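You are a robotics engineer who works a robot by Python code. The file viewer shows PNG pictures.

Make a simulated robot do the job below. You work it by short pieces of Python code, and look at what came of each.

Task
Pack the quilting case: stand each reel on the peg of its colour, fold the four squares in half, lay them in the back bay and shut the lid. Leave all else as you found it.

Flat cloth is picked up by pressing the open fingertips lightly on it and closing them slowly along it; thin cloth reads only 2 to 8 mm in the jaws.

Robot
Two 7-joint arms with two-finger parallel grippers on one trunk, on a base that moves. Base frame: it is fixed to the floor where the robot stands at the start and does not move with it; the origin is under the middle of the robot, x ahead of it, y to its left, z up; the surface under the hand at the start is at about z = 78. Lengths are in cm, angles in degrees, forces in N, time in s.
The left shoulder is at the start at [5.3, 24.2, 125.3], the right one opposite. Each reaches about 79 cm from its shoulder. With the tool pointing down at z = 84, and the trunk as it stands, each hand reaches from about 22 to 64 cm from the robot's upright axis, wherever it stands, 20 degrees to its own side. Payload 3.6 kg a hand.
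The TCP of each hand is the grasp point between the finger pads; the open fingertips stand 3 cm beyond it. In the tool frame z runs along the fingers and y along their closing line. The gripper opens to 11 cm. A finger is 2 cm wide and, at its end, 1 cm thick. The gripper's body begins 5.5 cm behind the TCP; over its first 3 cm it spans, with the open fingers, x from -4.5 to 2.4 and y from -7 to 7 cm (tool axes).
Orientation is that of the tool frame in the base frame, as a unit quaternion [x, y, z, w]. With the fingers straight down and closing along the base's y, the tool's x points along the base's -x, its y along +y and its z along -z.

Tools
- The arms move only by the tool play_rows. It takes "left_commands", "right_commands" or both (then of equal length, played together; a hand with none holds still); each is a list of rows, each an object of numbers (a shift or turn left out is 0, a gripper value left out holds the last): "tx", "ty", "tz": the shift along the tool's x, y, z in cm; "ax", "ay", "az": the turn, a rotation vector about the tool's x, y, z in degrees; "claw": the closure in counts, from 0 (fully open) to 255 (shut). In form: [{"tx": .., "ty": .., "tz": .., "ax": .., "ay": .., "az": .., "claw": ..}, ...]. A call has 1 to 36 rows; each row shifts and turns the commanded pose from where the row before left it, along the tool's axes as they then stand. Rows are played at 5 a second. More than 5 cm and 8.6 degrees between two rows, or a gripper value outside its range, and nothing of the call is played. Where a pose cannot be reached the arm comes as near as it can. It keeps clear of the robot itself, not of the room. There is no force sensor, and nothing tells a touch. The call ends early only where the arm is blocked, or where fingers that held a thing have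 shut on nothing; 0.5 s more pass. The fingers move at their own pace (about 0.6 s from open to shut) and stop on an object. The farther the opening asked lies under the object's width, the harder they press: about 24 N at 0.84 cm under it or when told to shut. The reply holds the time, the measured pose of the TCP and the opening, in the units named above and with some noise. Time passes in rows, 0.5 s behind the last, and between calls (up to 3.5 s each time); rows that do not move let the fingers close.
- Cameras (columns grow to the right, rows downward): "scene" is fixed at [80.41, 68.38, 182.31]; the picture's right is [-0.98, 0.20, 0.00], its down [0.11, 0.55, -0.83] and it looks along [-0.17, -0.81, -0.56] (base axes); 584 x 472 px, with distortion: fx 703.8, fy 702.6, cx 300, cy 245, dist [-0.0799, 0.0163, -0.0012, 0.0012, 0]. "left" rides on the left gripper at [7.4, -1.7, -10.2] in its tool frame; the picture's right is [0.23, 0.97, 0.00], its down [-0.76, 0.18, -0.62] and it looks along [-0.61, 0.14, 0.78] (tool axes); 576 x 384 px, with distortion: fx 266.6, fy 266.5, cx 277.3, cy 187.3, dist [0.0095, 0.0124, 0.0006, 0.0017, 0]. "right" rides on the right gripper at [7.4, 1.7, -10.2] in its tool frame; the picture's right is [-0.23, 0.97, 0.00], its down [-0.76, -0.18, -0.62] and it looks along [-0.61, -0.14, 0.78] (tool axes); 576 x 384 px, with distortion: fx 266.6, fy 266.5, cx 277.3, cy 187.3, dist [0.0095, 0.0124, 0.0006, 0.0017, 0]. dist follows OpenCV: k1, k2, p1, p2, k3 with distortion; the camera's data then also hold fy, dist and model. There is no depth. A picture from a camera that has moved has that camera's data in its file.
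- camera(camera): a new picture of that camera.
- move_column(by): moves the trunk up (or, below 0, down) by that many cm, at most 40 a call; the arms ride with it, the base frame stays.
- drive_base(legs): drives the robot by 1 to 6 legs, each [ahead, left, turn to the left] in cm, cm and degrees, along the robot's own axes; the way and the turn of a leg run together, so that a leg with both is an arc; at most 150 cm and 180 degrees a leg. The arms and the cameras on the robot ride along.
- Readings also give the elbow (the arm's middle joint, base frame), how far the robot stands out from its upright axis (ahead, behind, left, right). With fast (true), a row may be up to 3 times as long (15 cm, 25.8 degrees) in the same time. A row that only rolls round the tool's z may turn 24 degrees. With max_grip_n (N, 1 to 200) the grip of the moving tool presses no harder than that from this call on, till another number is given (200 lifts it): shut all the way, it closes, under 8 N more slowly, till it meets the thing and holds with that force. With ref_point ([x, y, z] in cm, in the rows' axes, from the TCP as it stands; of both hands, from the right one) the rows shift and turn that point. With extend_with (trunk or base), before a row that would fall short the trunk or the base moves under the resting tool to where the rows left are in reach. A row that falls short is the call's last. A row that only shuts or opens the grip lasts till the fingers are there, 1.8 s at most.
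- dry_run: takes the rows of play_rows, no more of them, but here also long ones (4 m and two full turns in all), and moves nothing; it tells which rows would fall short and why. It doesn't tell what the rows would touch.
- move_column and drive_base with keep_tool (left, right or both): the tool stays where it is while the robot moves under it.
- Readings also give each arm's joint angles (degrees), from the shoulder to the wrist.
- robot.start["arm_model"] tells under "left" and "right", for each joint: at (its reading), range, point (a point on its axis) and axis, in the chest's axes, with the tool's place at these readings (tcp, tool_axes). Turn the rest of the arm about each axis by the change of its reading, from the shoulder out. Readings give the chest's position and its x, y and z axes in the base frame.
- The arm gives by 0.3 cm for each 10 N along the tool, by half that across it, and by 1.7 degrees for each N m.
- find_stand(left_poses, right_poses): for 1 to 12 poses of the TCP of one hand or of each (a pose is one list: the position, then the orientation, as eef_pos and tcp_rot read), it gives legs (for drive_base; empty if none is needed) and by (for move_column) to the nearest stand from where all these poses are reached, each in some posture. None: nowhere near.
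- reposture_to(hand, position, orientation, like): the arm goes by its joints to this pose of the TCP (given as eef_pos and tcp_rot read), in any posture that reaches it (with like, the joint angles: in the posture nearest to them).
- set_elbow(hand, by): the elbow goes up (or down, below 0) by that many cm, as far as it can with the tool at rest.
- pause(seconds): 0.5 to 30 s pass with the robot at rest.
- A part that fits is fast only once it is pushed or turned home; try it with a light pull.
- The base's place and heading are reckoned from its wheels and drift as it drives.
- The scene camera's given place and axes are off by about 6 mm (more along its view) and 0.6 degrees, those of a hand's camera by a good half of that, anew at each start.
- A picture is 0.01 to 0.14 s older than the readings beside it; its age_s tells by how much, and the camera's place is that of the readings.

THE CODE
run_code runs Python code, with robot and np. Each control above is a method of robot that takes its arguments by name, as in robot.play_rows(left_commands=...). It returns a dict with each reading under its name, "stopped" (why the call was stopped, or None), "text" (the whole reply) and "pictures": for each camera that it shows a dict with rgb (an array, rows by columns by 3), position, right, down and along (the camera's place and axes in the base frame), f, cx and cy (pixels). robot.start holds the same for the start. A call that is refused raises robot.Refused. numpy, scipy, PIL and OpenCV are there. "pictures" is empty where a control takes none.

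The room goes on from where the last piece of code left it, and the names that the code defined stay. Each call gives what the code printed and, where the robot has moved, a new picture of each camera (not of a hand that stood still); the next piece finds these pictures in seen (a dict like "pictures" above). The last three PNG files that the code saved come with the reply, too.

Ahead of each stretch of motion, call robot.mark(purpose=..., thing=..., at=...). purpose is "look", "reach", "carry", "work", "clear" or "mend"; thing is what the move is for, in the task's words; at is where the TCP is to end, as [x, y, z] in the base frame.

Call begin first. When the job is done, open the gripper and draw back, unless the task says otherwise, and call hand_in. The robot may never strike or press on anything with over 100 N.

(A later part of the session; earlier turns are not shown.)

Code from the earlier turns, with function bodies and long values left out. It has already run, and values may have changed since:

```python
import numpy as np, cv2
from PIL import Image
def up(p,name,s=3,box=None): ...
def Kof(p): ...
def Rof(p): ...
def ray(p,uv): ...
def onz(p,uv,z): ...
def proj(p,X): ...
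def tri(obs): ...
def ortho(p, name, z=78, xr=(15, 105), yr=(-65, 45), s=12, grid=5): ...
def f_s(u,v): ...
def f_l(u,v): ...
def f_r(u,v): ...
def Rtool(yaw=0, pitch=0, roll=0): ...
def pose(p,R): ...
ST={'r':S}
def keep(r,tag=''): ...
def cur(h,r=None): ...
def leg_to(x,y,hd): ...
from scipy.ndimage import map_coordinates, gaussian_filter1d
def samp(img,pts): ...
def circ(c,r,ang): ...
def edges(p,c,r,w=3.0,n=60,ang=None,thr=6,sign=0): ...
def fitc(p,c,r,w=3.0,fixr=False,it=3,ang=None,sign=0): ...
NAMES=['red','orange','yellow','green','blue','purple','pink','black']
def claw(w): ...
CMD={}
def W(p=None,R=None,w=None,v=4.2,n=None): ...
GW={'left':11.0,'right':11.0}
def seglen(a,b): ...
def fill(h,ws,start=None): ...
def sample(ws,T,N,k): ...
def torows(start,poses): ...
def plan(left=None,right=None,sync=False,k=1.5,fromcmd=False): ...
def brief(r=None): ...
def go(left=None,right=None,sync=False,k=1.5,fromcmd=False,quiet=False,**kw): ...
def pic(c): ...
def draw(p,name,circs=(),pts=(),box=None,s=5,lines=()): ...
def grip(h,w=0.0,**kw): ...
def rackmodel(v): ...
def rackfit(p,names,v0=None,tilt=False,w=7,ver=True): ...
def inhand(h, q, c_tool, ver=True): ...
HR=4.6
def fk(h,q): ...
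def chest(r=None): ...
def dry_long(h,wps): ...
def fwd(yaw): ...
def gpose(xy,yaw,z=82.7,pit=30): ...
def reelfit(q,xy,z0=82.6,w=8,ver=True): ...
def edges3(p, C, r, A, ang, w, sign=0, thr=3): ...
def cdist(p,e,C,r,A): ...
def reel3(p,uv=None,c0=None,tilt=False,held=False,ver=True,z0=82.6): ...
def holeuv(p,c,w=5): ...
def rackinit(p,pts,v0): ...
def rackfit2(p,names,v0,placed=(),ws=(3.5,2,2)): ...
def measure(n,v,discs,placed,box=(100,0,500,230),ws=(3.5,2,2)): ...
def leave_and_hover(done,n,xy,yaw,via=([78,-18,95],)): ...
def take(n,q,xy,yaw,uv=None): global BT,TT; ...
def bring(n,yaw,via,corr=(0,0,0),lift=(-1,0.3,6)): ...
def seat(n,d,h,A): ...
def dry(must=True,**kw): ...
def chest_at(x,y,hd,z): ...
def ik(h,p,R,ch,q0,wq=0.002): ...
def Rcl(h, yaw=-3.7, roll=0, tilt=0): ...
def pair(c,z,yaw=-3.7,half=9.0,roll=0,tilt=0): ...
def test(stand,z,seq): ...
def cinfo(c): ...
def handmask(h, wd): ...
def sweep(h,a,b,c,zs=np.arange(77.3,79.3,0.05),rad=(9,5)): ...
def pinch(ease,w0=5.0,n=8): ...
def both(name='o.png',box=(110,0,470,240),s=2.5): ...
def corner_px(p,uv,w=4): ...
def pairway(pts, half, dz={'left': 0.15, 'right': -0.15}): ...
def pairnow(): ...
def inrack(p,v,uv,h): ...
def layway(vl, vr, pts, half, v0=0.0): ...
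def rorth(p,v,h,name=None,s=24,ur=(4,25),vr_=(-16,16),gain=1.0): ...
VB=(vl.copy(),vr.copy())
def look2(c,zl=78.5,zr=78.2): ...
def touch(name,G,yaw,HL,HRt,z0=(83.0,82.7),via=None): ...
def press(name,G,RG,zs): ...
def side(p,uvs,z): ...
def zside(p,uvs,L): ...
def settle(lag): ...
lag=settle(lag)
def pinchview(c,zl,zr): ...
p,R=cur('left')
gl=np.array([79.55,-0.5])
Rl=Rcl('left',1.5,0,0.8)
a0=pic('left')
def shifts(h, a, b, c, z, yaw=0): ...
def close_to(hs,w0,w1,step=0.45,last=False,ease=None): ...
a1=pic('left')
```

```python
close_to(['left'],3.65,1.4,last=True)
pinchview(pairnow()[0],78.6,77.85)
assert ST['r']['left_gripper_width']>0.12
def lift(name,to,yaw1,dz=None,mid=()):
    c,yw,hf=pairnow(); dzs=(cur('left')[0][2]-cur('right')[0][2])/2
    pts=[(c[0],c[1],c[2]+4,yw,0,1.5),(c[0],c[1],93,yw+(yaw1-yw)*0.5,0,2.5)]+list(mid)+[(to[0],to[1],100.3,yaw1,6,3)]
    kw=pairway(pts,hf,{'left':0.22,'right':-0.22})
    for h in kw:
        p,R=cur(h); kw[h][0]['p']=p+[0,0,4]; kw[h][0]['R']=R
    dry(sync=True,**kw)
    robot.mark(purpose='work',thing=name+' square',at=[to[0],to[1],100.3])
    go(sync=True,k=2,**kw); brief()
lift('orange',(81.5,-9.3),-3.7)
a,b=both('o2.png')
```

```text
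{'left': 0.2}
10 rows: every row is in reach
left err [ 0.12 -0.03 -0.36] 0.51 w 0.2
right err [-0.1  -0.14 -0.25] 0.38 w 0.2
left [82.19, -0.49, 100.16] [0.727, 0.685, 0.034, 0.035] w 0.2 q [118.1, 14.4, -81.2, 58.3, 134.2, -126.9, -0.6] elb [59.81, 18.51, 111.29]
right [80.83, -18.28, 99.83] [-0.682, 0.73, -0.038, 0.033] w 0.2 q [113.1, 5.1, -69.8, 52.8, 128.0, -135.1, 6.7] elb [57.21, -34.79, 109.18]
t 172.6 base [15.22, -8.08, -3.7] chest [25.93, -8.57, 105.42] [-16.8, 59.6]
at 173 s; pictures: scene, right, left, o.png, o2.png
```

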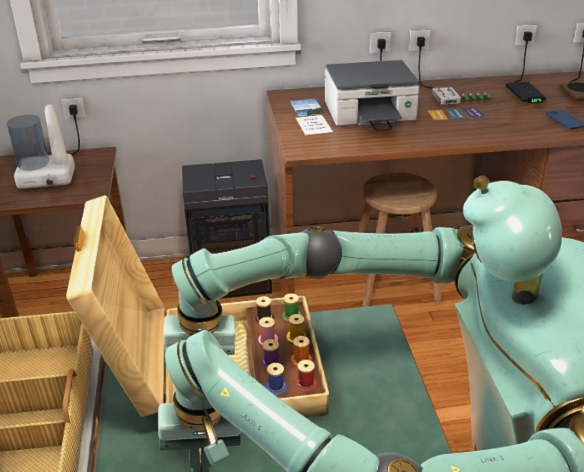

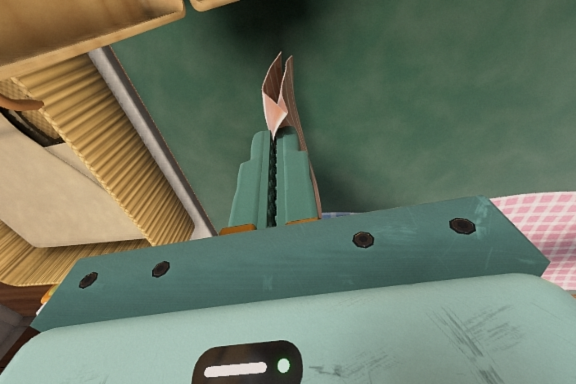

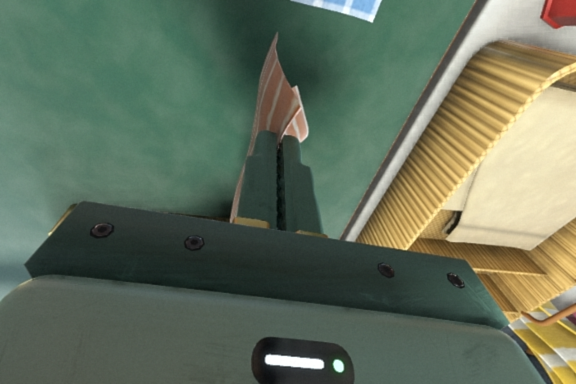

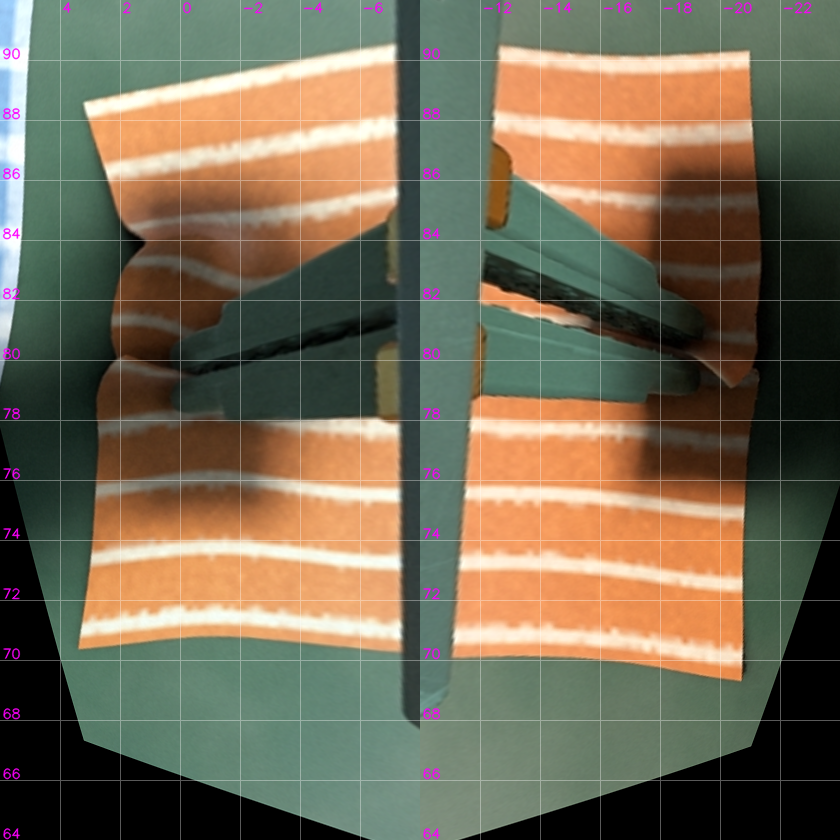

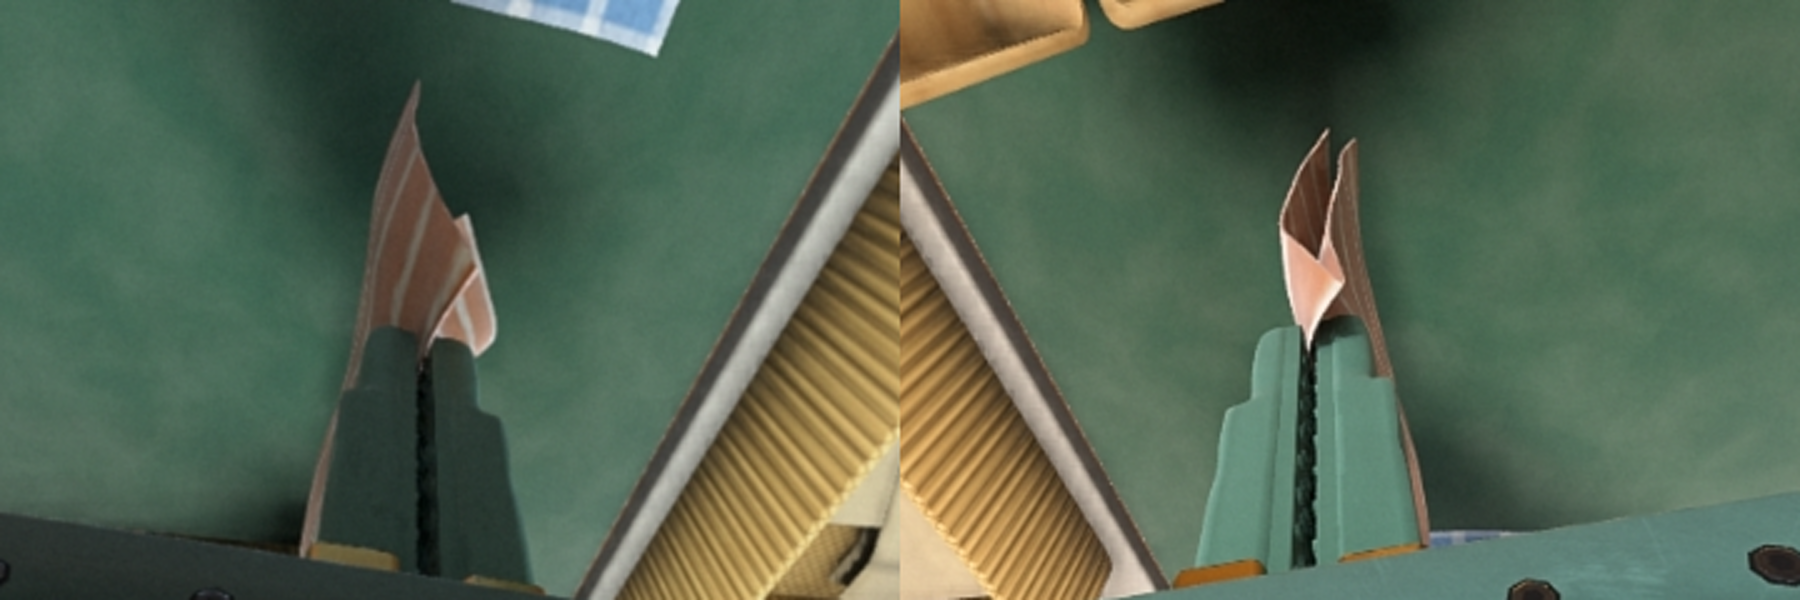

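```python
robot.mark(purpose='carry',thing='orange square',at=[79.8,-40,100])
lg=leg_to(13.6,-38.5,-3.5); print(lg)
r=keep(robot.drive_base(legs=[lg])); brief(); print(pairnow())
def findholes(p,v0,names,rad=16):
    M,A=rackmodel(v0); g=cv2.GaussianBlur(p['rgb'].astype(np.float32).sum(2)/3,(0,0),1.5); out=[]
    resp=cv2.GaussianBlur(g,(0,0),7)-cv2.GaussianBlur(g,(0,0),2)
    U=np.array([proj(p,M[n]+A[:,2]*HR)[0] for n in names]); best=None
    for dx in range(-rad,rad+1):
        for dy in range(-rad,rad+1):
            s=map_coordinates(resp,[U[:,1]+dy,U[:,0]+dx],order=1).sum()
            if best is None or s>best[0]: best=(s,dx,dy)
    for n,u in zip(names,U+best[1:]):
        x,y=np.round(u).astype(int); y0=max(0,y-5);x0=max(0,x-5); w=resp[y0:y+6,x0:x+6]; j,i=np.unravel_index(w.argmax(),w.shape); out.append((n,HR,(x0+i,y0+j)))
    return out
def casefit():
    a,b=pic('left'),pic('right'); out=[]
    for h,p_,v0 in(('left',a,VB[0]),('right',b,VB[1])):
        M,A=rackmodel(v0); mk=cv2.erode(handmask(h,0),np.ones((25,25),np.uint8),borderValue=0)
        names=[n for n in NAMES if (lambda u:0<=u[0]<576 and 0<=u[1]<384 and mk[int(u[1]),int(u[0])])(proj(p_,M[n]+A[:,2]*HR)[0])]
        print(h,names); v=rackinit(p_,findholes(p_,v0,names),v0); out.append(rackfit2(p_,names,v,placed=names)[0])
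    return out[0],out[1],a,b
vl,vr,a,b=casefit()
both(box=(130,0,430,240),s=3); up(pic('scene'),'s.png',7,(130,280,300,440))
```

```text
[0.29, -30.46, 0.2]
left [80.52, -30.75, 100.18] [0.725, 0.687, 0.036, 0.034] w 0.2 q [118.2, 14.2, -81.3, 57.9, 134.2, -127.0, -0.6] elb [57.99, -11.89, 111.31]
right [79.26, -48.44, 99.75] [-0.684, 0.727, -0.04, 0.036] w 0.2 q [112.9, 5.3, -69.7, 53.4, 127.5, -134.7, 6.7] elb [55.71, -65.2, 109.09]
t 175.0 base [13.37, -38.41, -3.4] chest [24.3, -39.14, 105.4] [-16.8, 59.6]
(array([ 79.89 , -39.595,  99.965]), np.float64(-4.074107905890301), np.float64(8.867408020385662))
left ['blue', 'purple']
init [ 63.13 -39.78  83.06] [-2.51 -0.    0.  ] 0.0
rack [ 63.11 -39.66  83.24] [-3.76  0.22 -0.18] inl 149 / 159 rms 0.19
right ['orange', 'yellow', 'purple', 'pink']
init [ 63.34 -39.88  83.14] [-2.73 -0.14  0.29] 0.9
rack [ 63.23 -39.76  82.93] [-3.07 -0.19  0.67] inl 292 / 309 rms 0.28
at 176 s; pictures: scene, right, left, o.png, s.png
```

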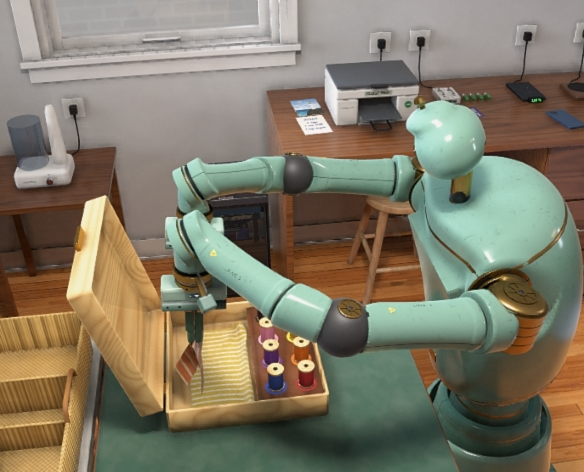

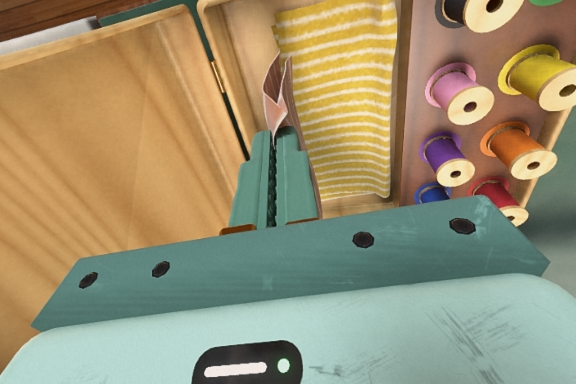

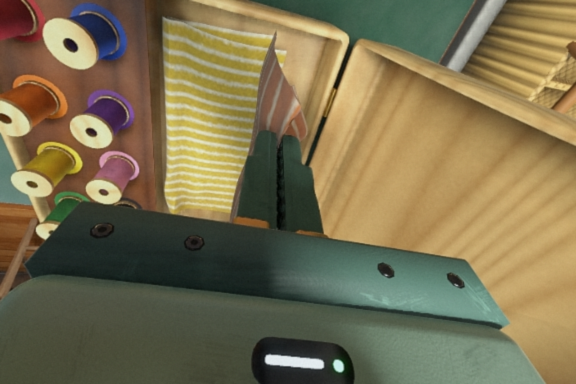

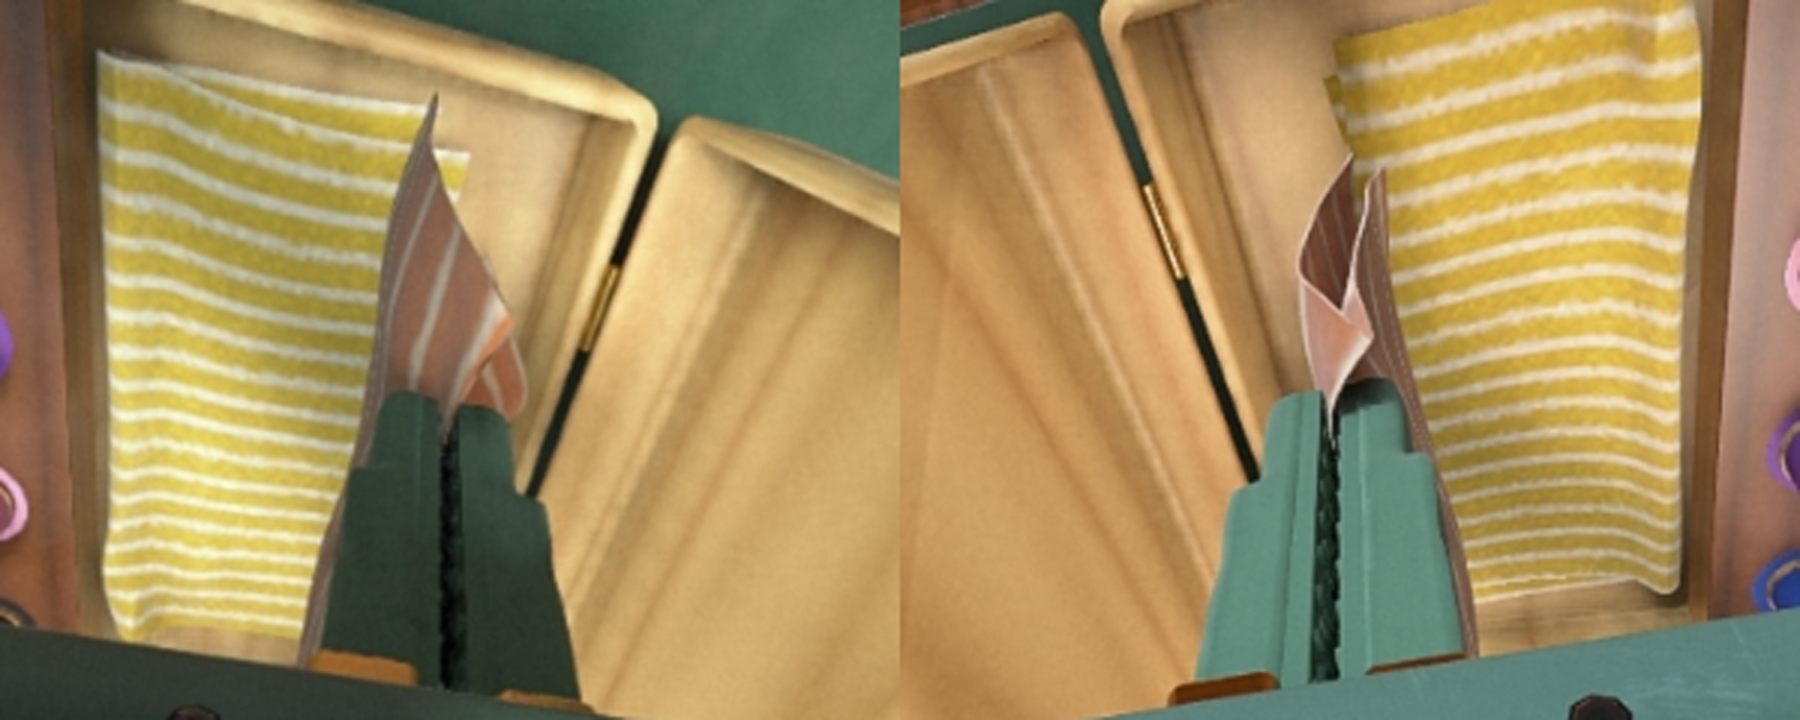

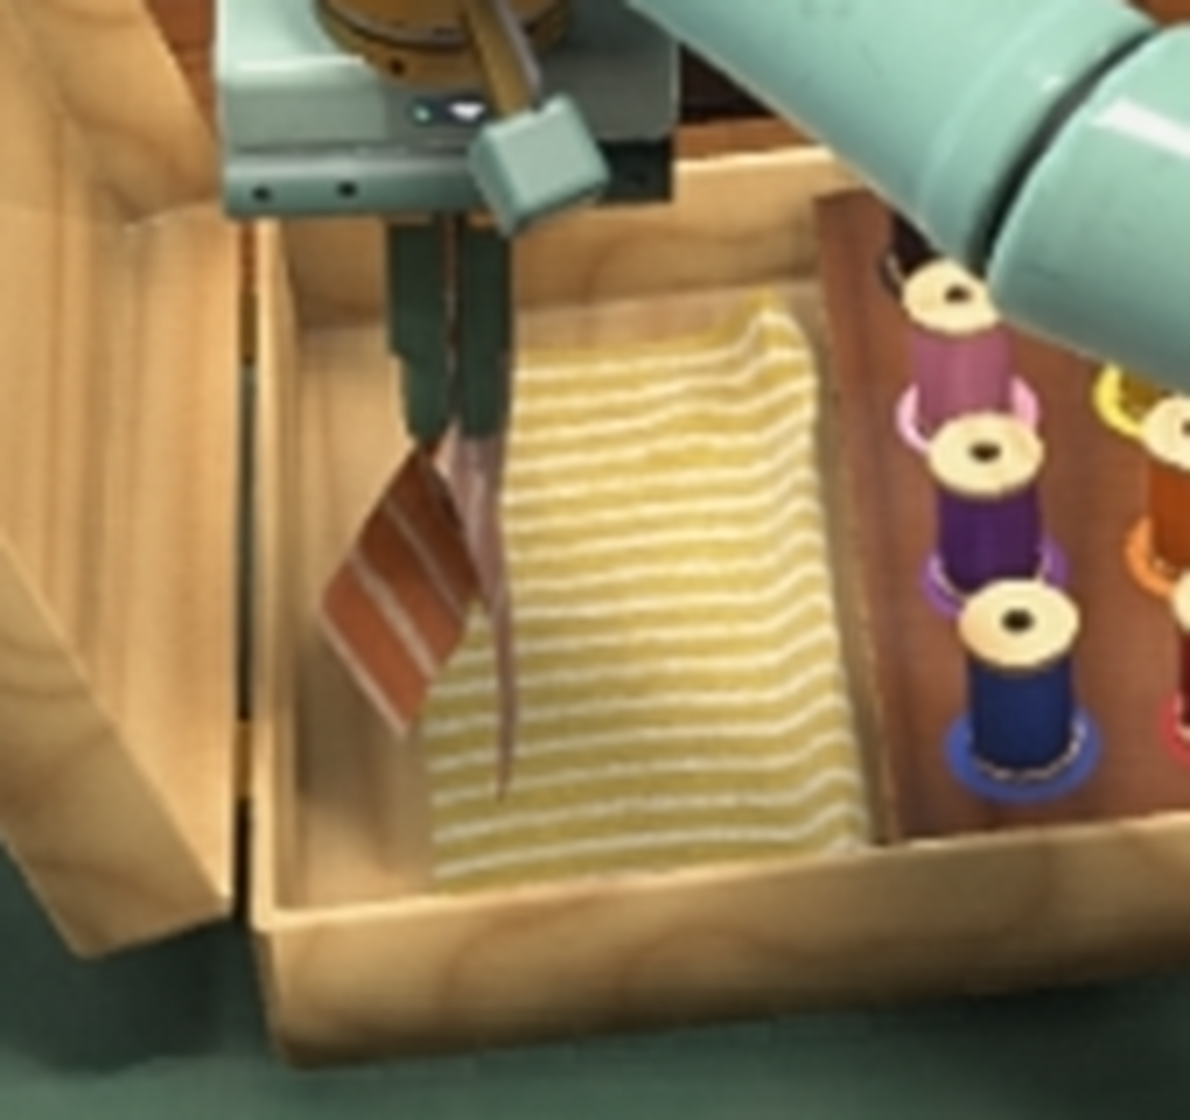

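```python
vl[4:]=VB[0][4:]; vl[3]=VB[0][3]
hf=8.98
kw=layway(vl,vr,[(18.5,13.6,12,2),(21.7,12.0,15,1.5),(21.7,11.6,15,0.4),(20.8,10.6,15,0.9),(16.5,6.8,16,1.4),(12.3,3.3,17,1.3)],hf,0.0)
dry(sync=True,**kw)
robot.mark(purpose='carry',thing='orange square',at=list((kw['left'][-1]['p']+kw['right'][-1]['p'])/2))
go(sync=True,k=1.0,**kw)
def bayview(h=-3.4):
    a,b=pic('left'),pic('right')
    Image.fromarray(np.hstack([rorth(a,vl,h,vr_=(-4,16),s=40,gain=1.4),rorth(b,vr,h,vr_=(-16,4),s=40,gain=1.4)])).save('o2.png')
    up(pic('scene'),'s.png',7,(130,280,300,440))
both(box=(120,20,480,240),s=2.5); bayview()
```

```text
18 rows: every row is in reach
left err [-0.03 -0.01  0.05] 0.26 w 0.2
right err [0.05 0.05 0.04] 0.26 w 0.2
at 181 s; pictures: scene, right, left, o.png, o2.png, s.png
```

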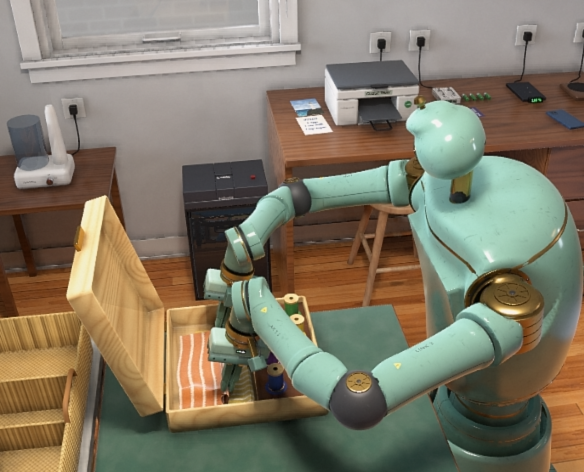

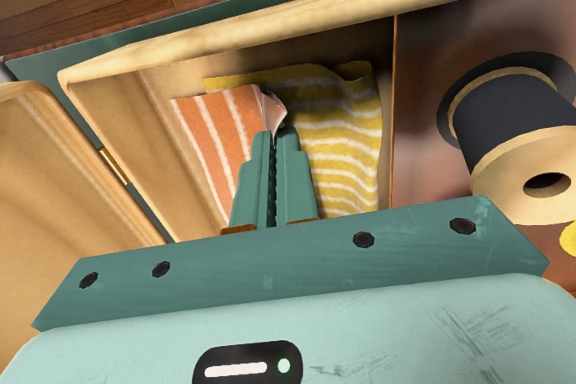

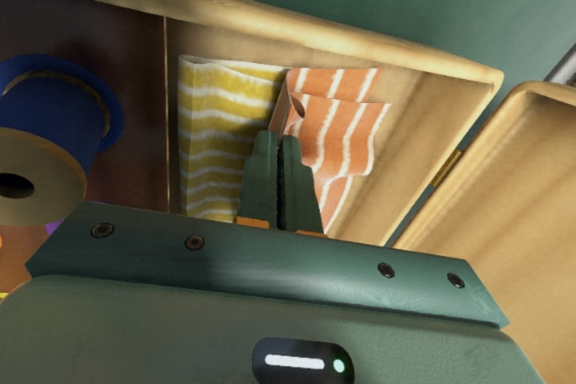

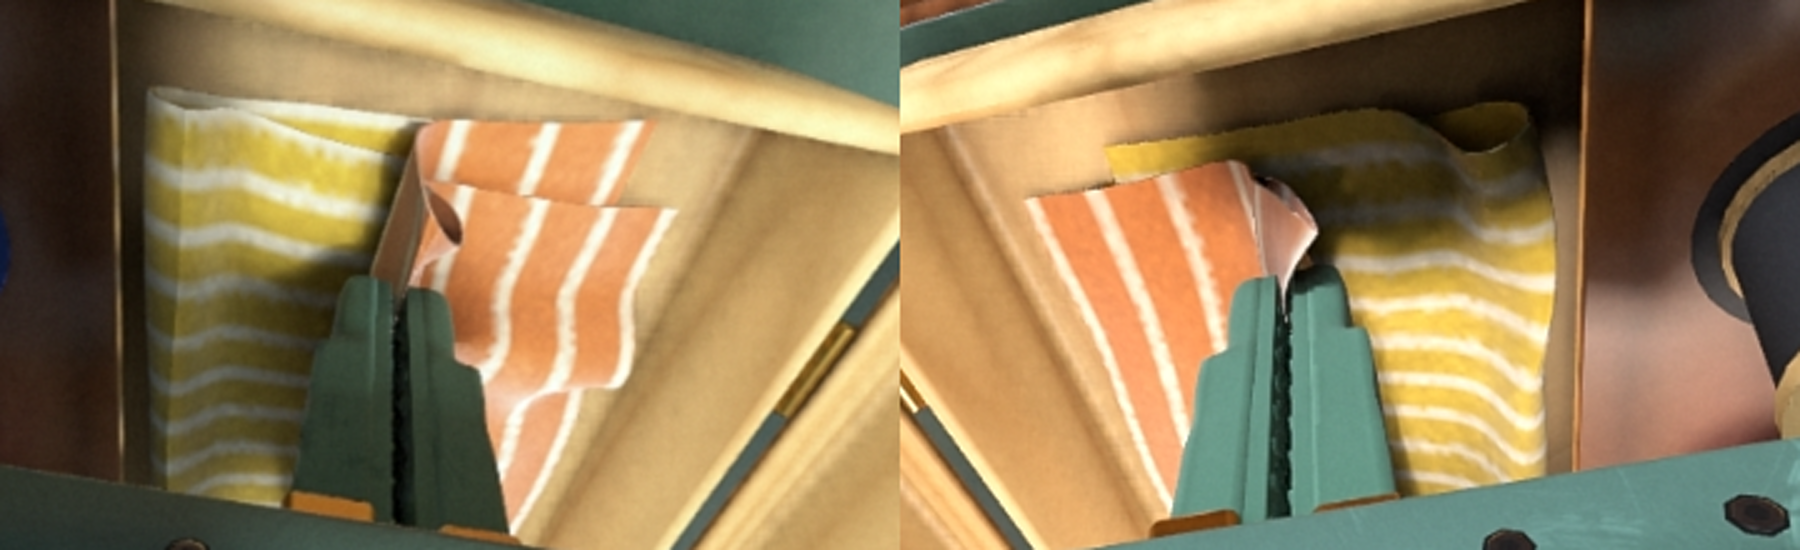

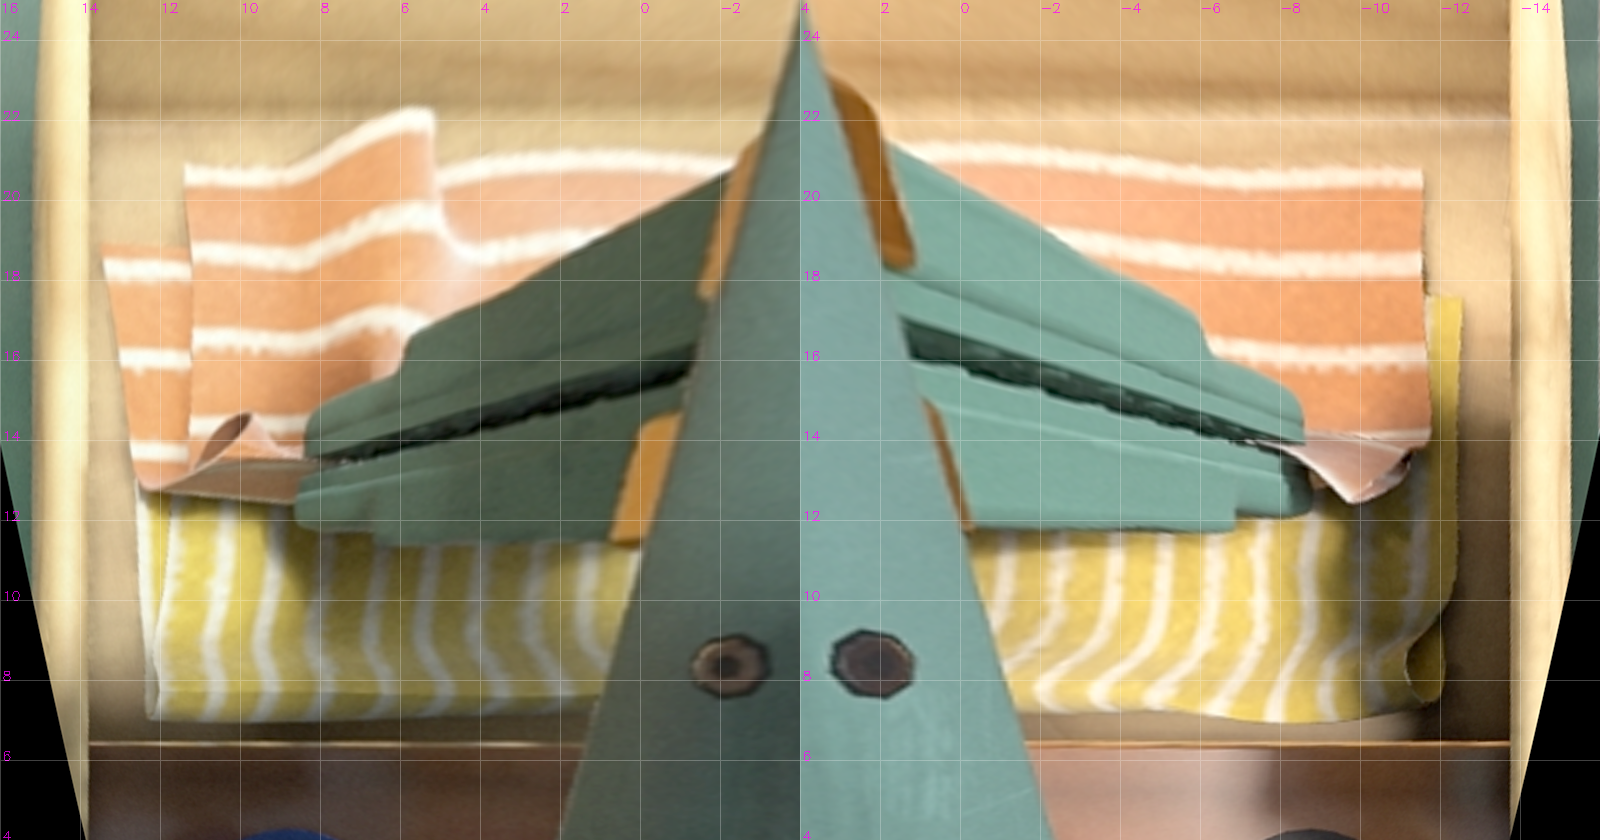

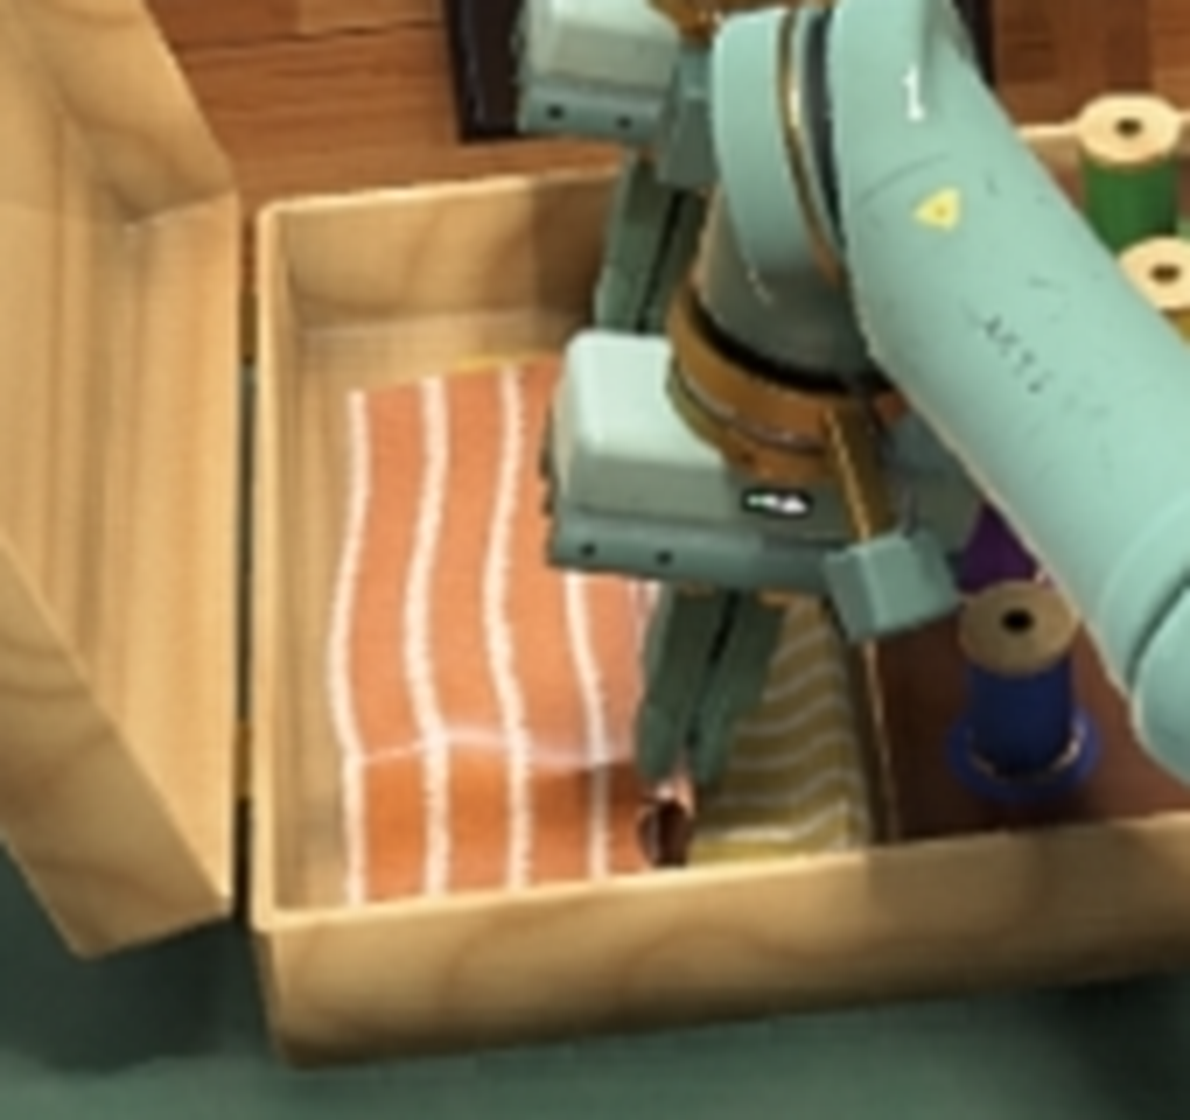

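```python
def release(name,u,h):
    robot.mark(purpose='clear',thing=name+' square',at=[75,-40,93])
    grip('both',2.0)
    kw=layway(vl,vr,[(u-0.8,h+2.3,15,1.3),(u,11,5,3)],hf,0.0)
    go(sync=True,k=1.0,**kw)
release('orange',12.3,3.3)
bayview(-3.3); both(box=(120,0,480,240),s=2.5);
```

```text
left opening 2.0 [75.05, -31.41, 85.54]
right opening 2.0 [74.1, -49.31, 85.14]
left err [ 0.04 -0.02 -0.01] 0.41 w 2.0
right err [-0.09 -0.02 -0.02] 0.35 w 2.0
at 183 s; pictures: scene, right, left, o2.png, s.png, o.png
```

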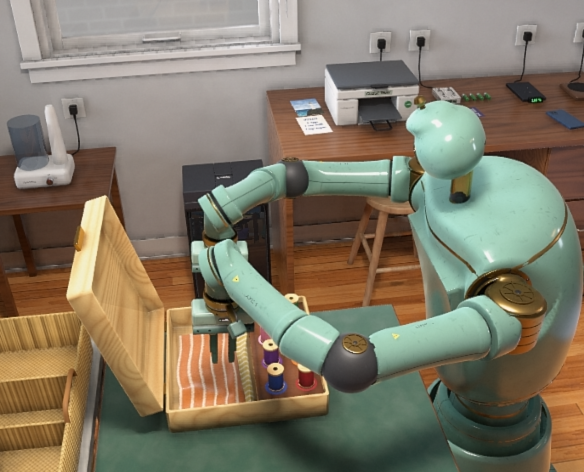

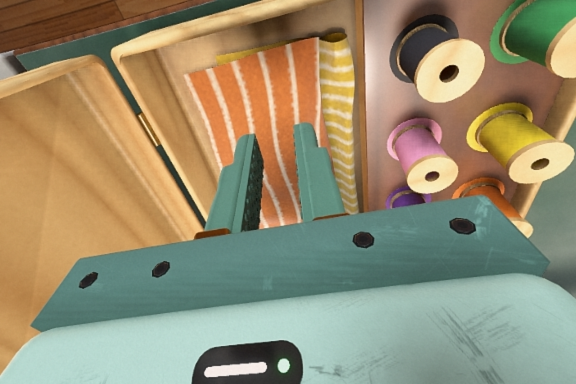

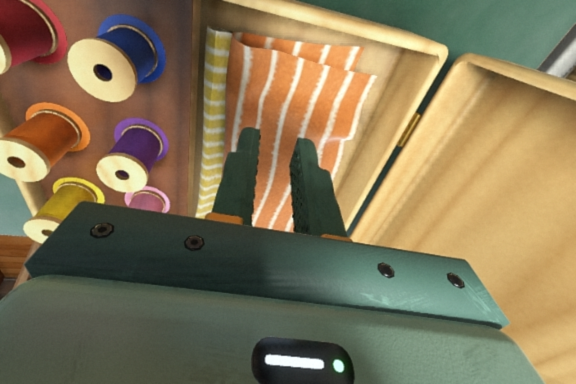

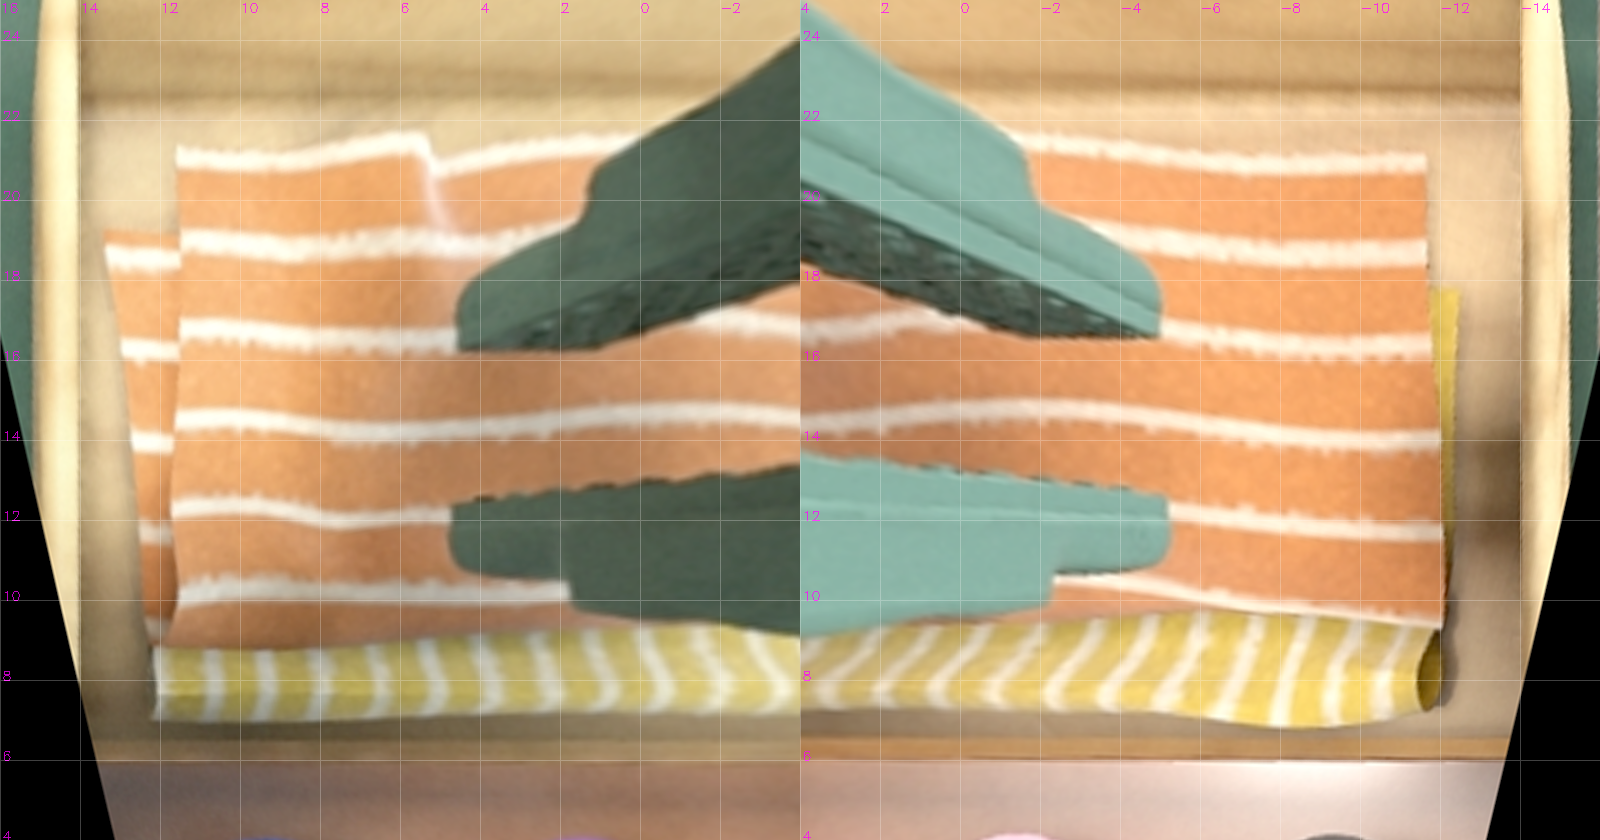

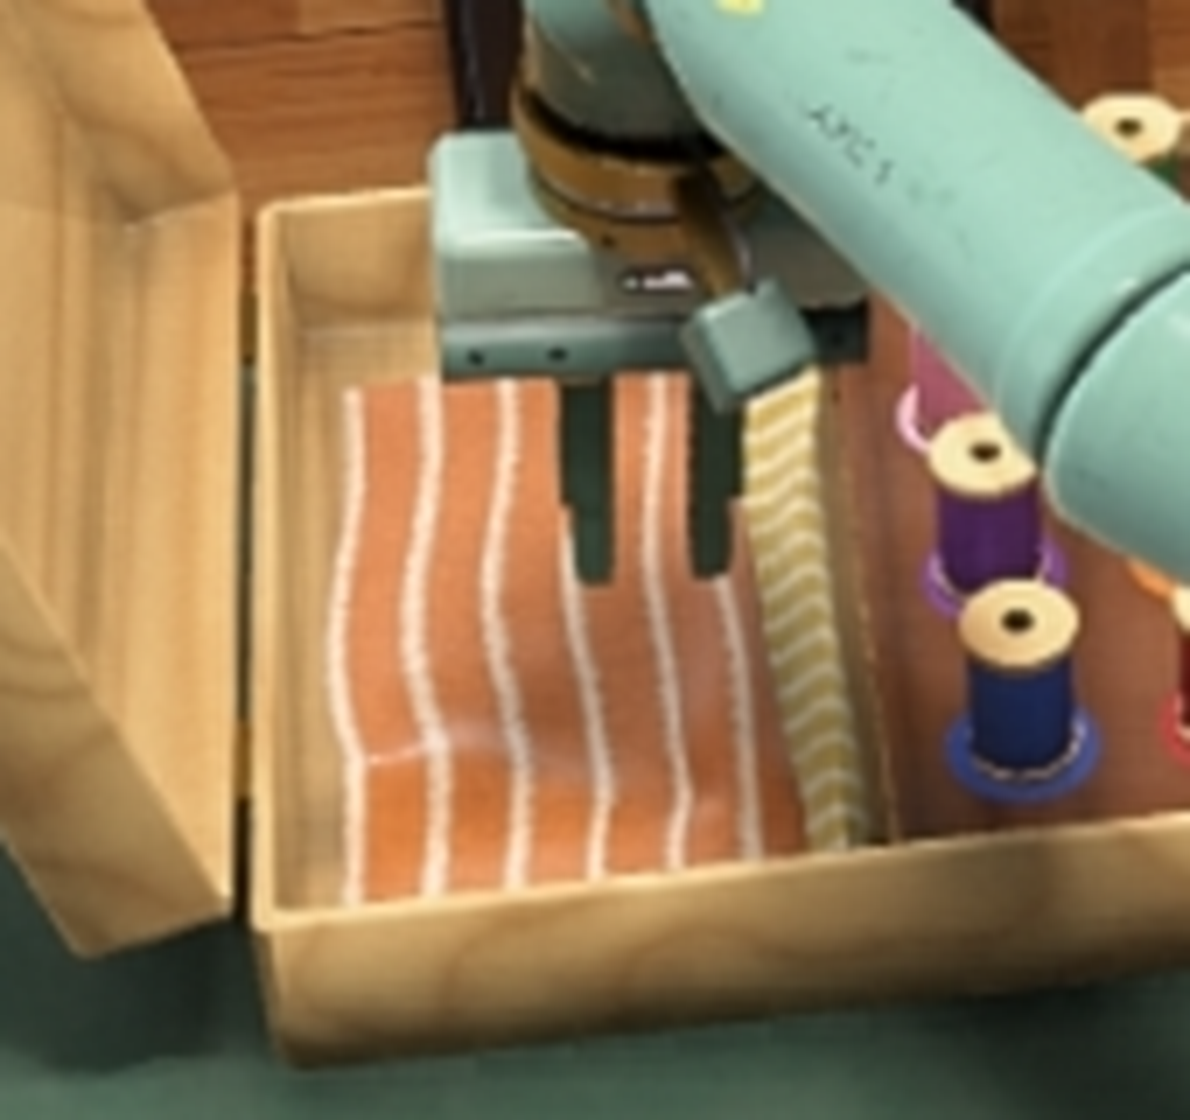

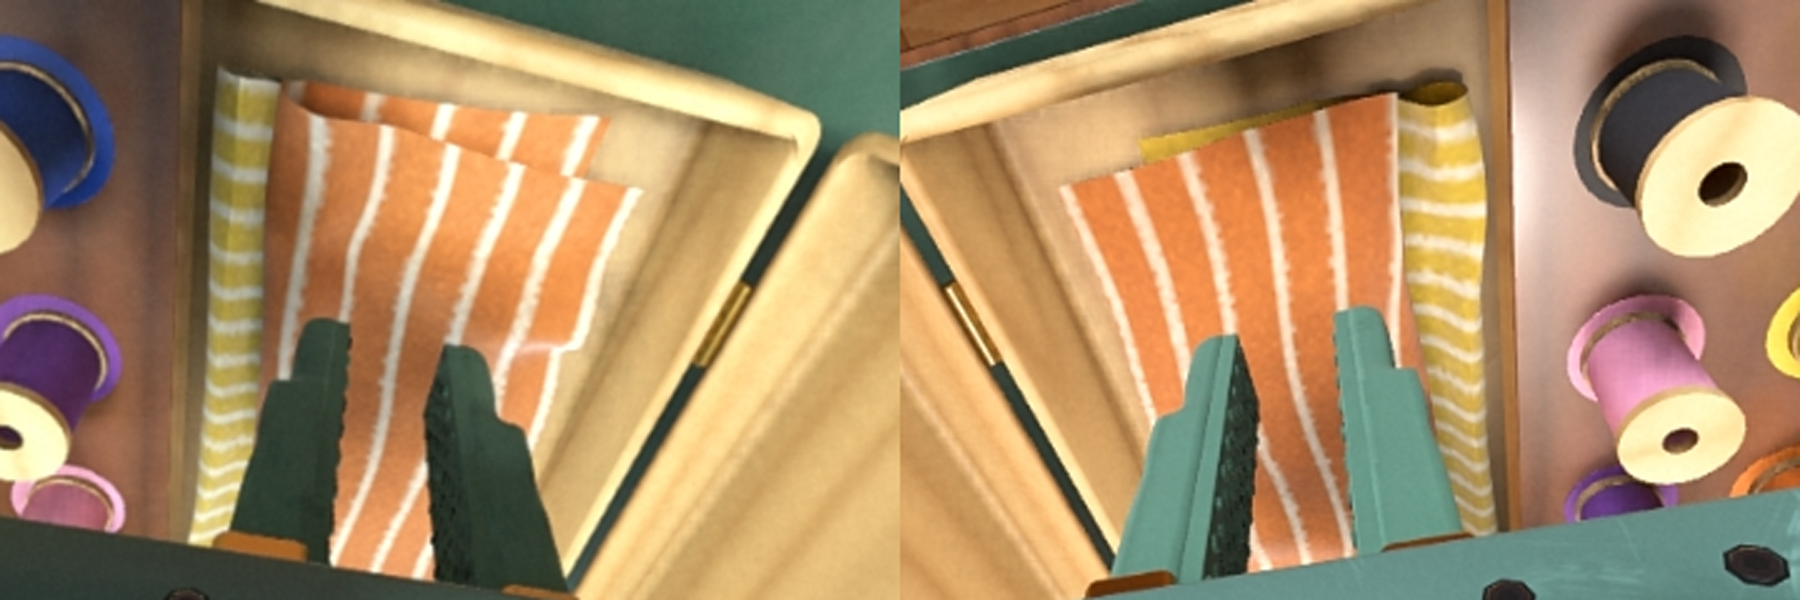

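```python
def lpose(u,v,h,tilt=14):
    A=rackmodel(np.r_[vl[:4],0.5*vl[4:]])[1]; tip=vl[:3]+A@np.array([u,v,-4+h]); R=Rcl('left',np.degrees(vl[3]),0,tilt); return tip-R.apply([0,0,3]),R
kw=dict(left=[W(*lpose(20.3,9.0,5.5),0.0,v=3),W(*lpose(21.0,9.0,1.4),0.0,v=2),W(*lpose(21.0,9.0,0.2),0.0,v=0.6)])
dry(**kw)
robot.mark(purpose='mend',thing='orange square',at=list(lpose(21,10.3,0.2)[0]))
go(**kw); print(cur('left')[0]-CMD['left'][0])
up(pic('left'),'l.png',4,(150,20,450,240))
```

```text
9 rows: every row is in reach
left err [-0.02  0.08  0.37] 0.31 w 0.0
[-0.01931855  0.07837758  0.37130834]
at 186 s; pictures: scene, left, l.png
```

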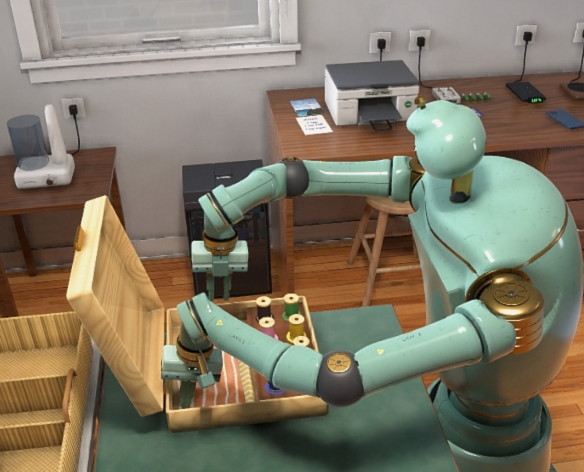

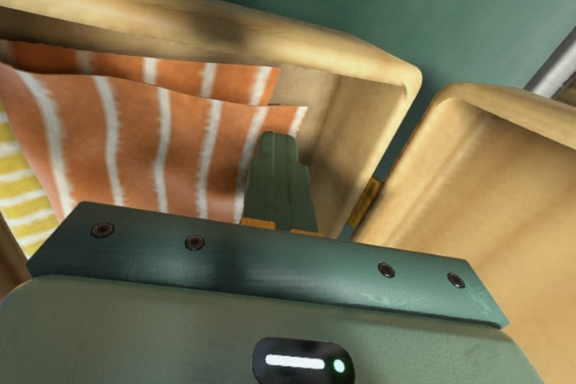

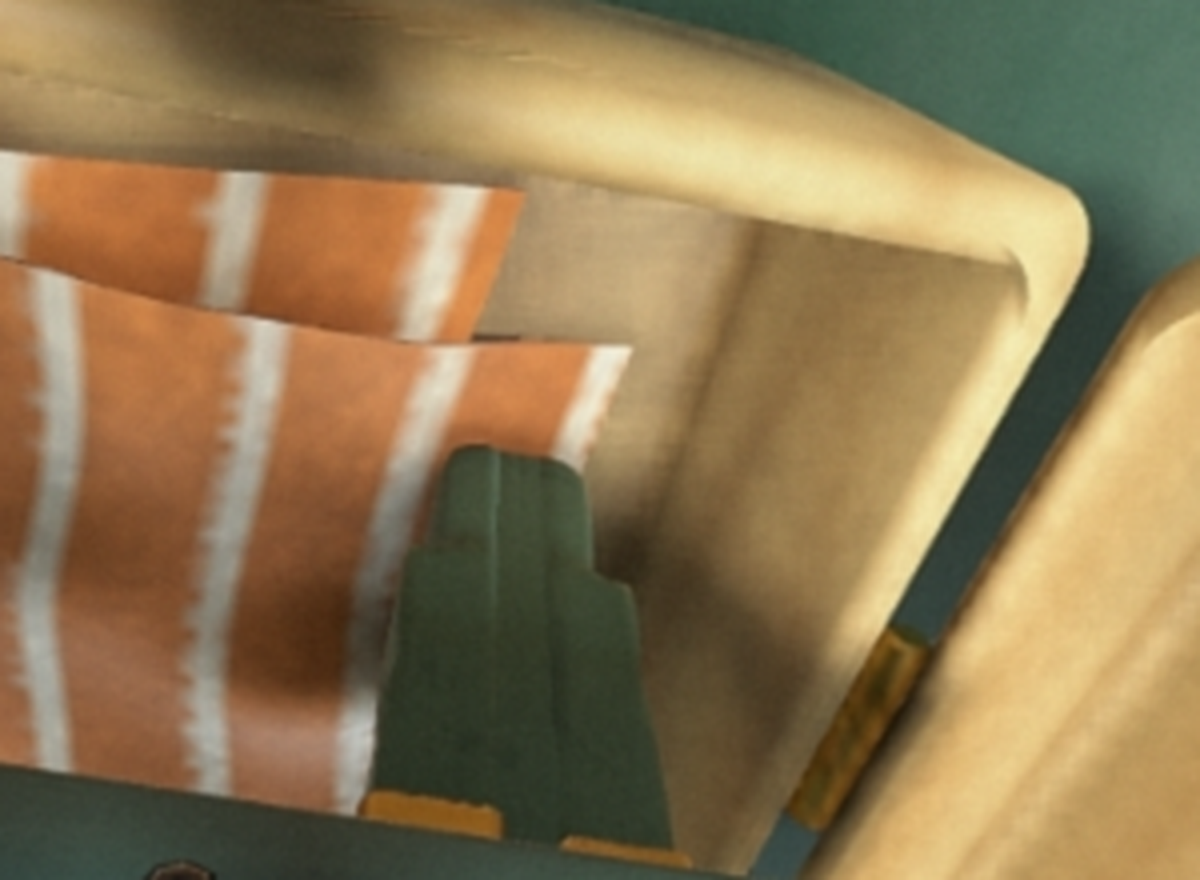

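```python
go(fromcmd=True,k=1.0,left=[W(*lpose(21.0,9.1,0.38),0.0,n=1),W(*lpose(20.7,10.45,0.38),0.0,v=0.45),W(*lpose(20.6,10.45,3),0.0,v=1.5),W(*lpose(13,9.0,11,3),2.0,v=3.5)])
bayview(-3.3)
```

```text
left err [0.01 0.07 0.02] 0.32 w 2.02
at 188 s; pictures: scene, left, o2.png, s.png
```

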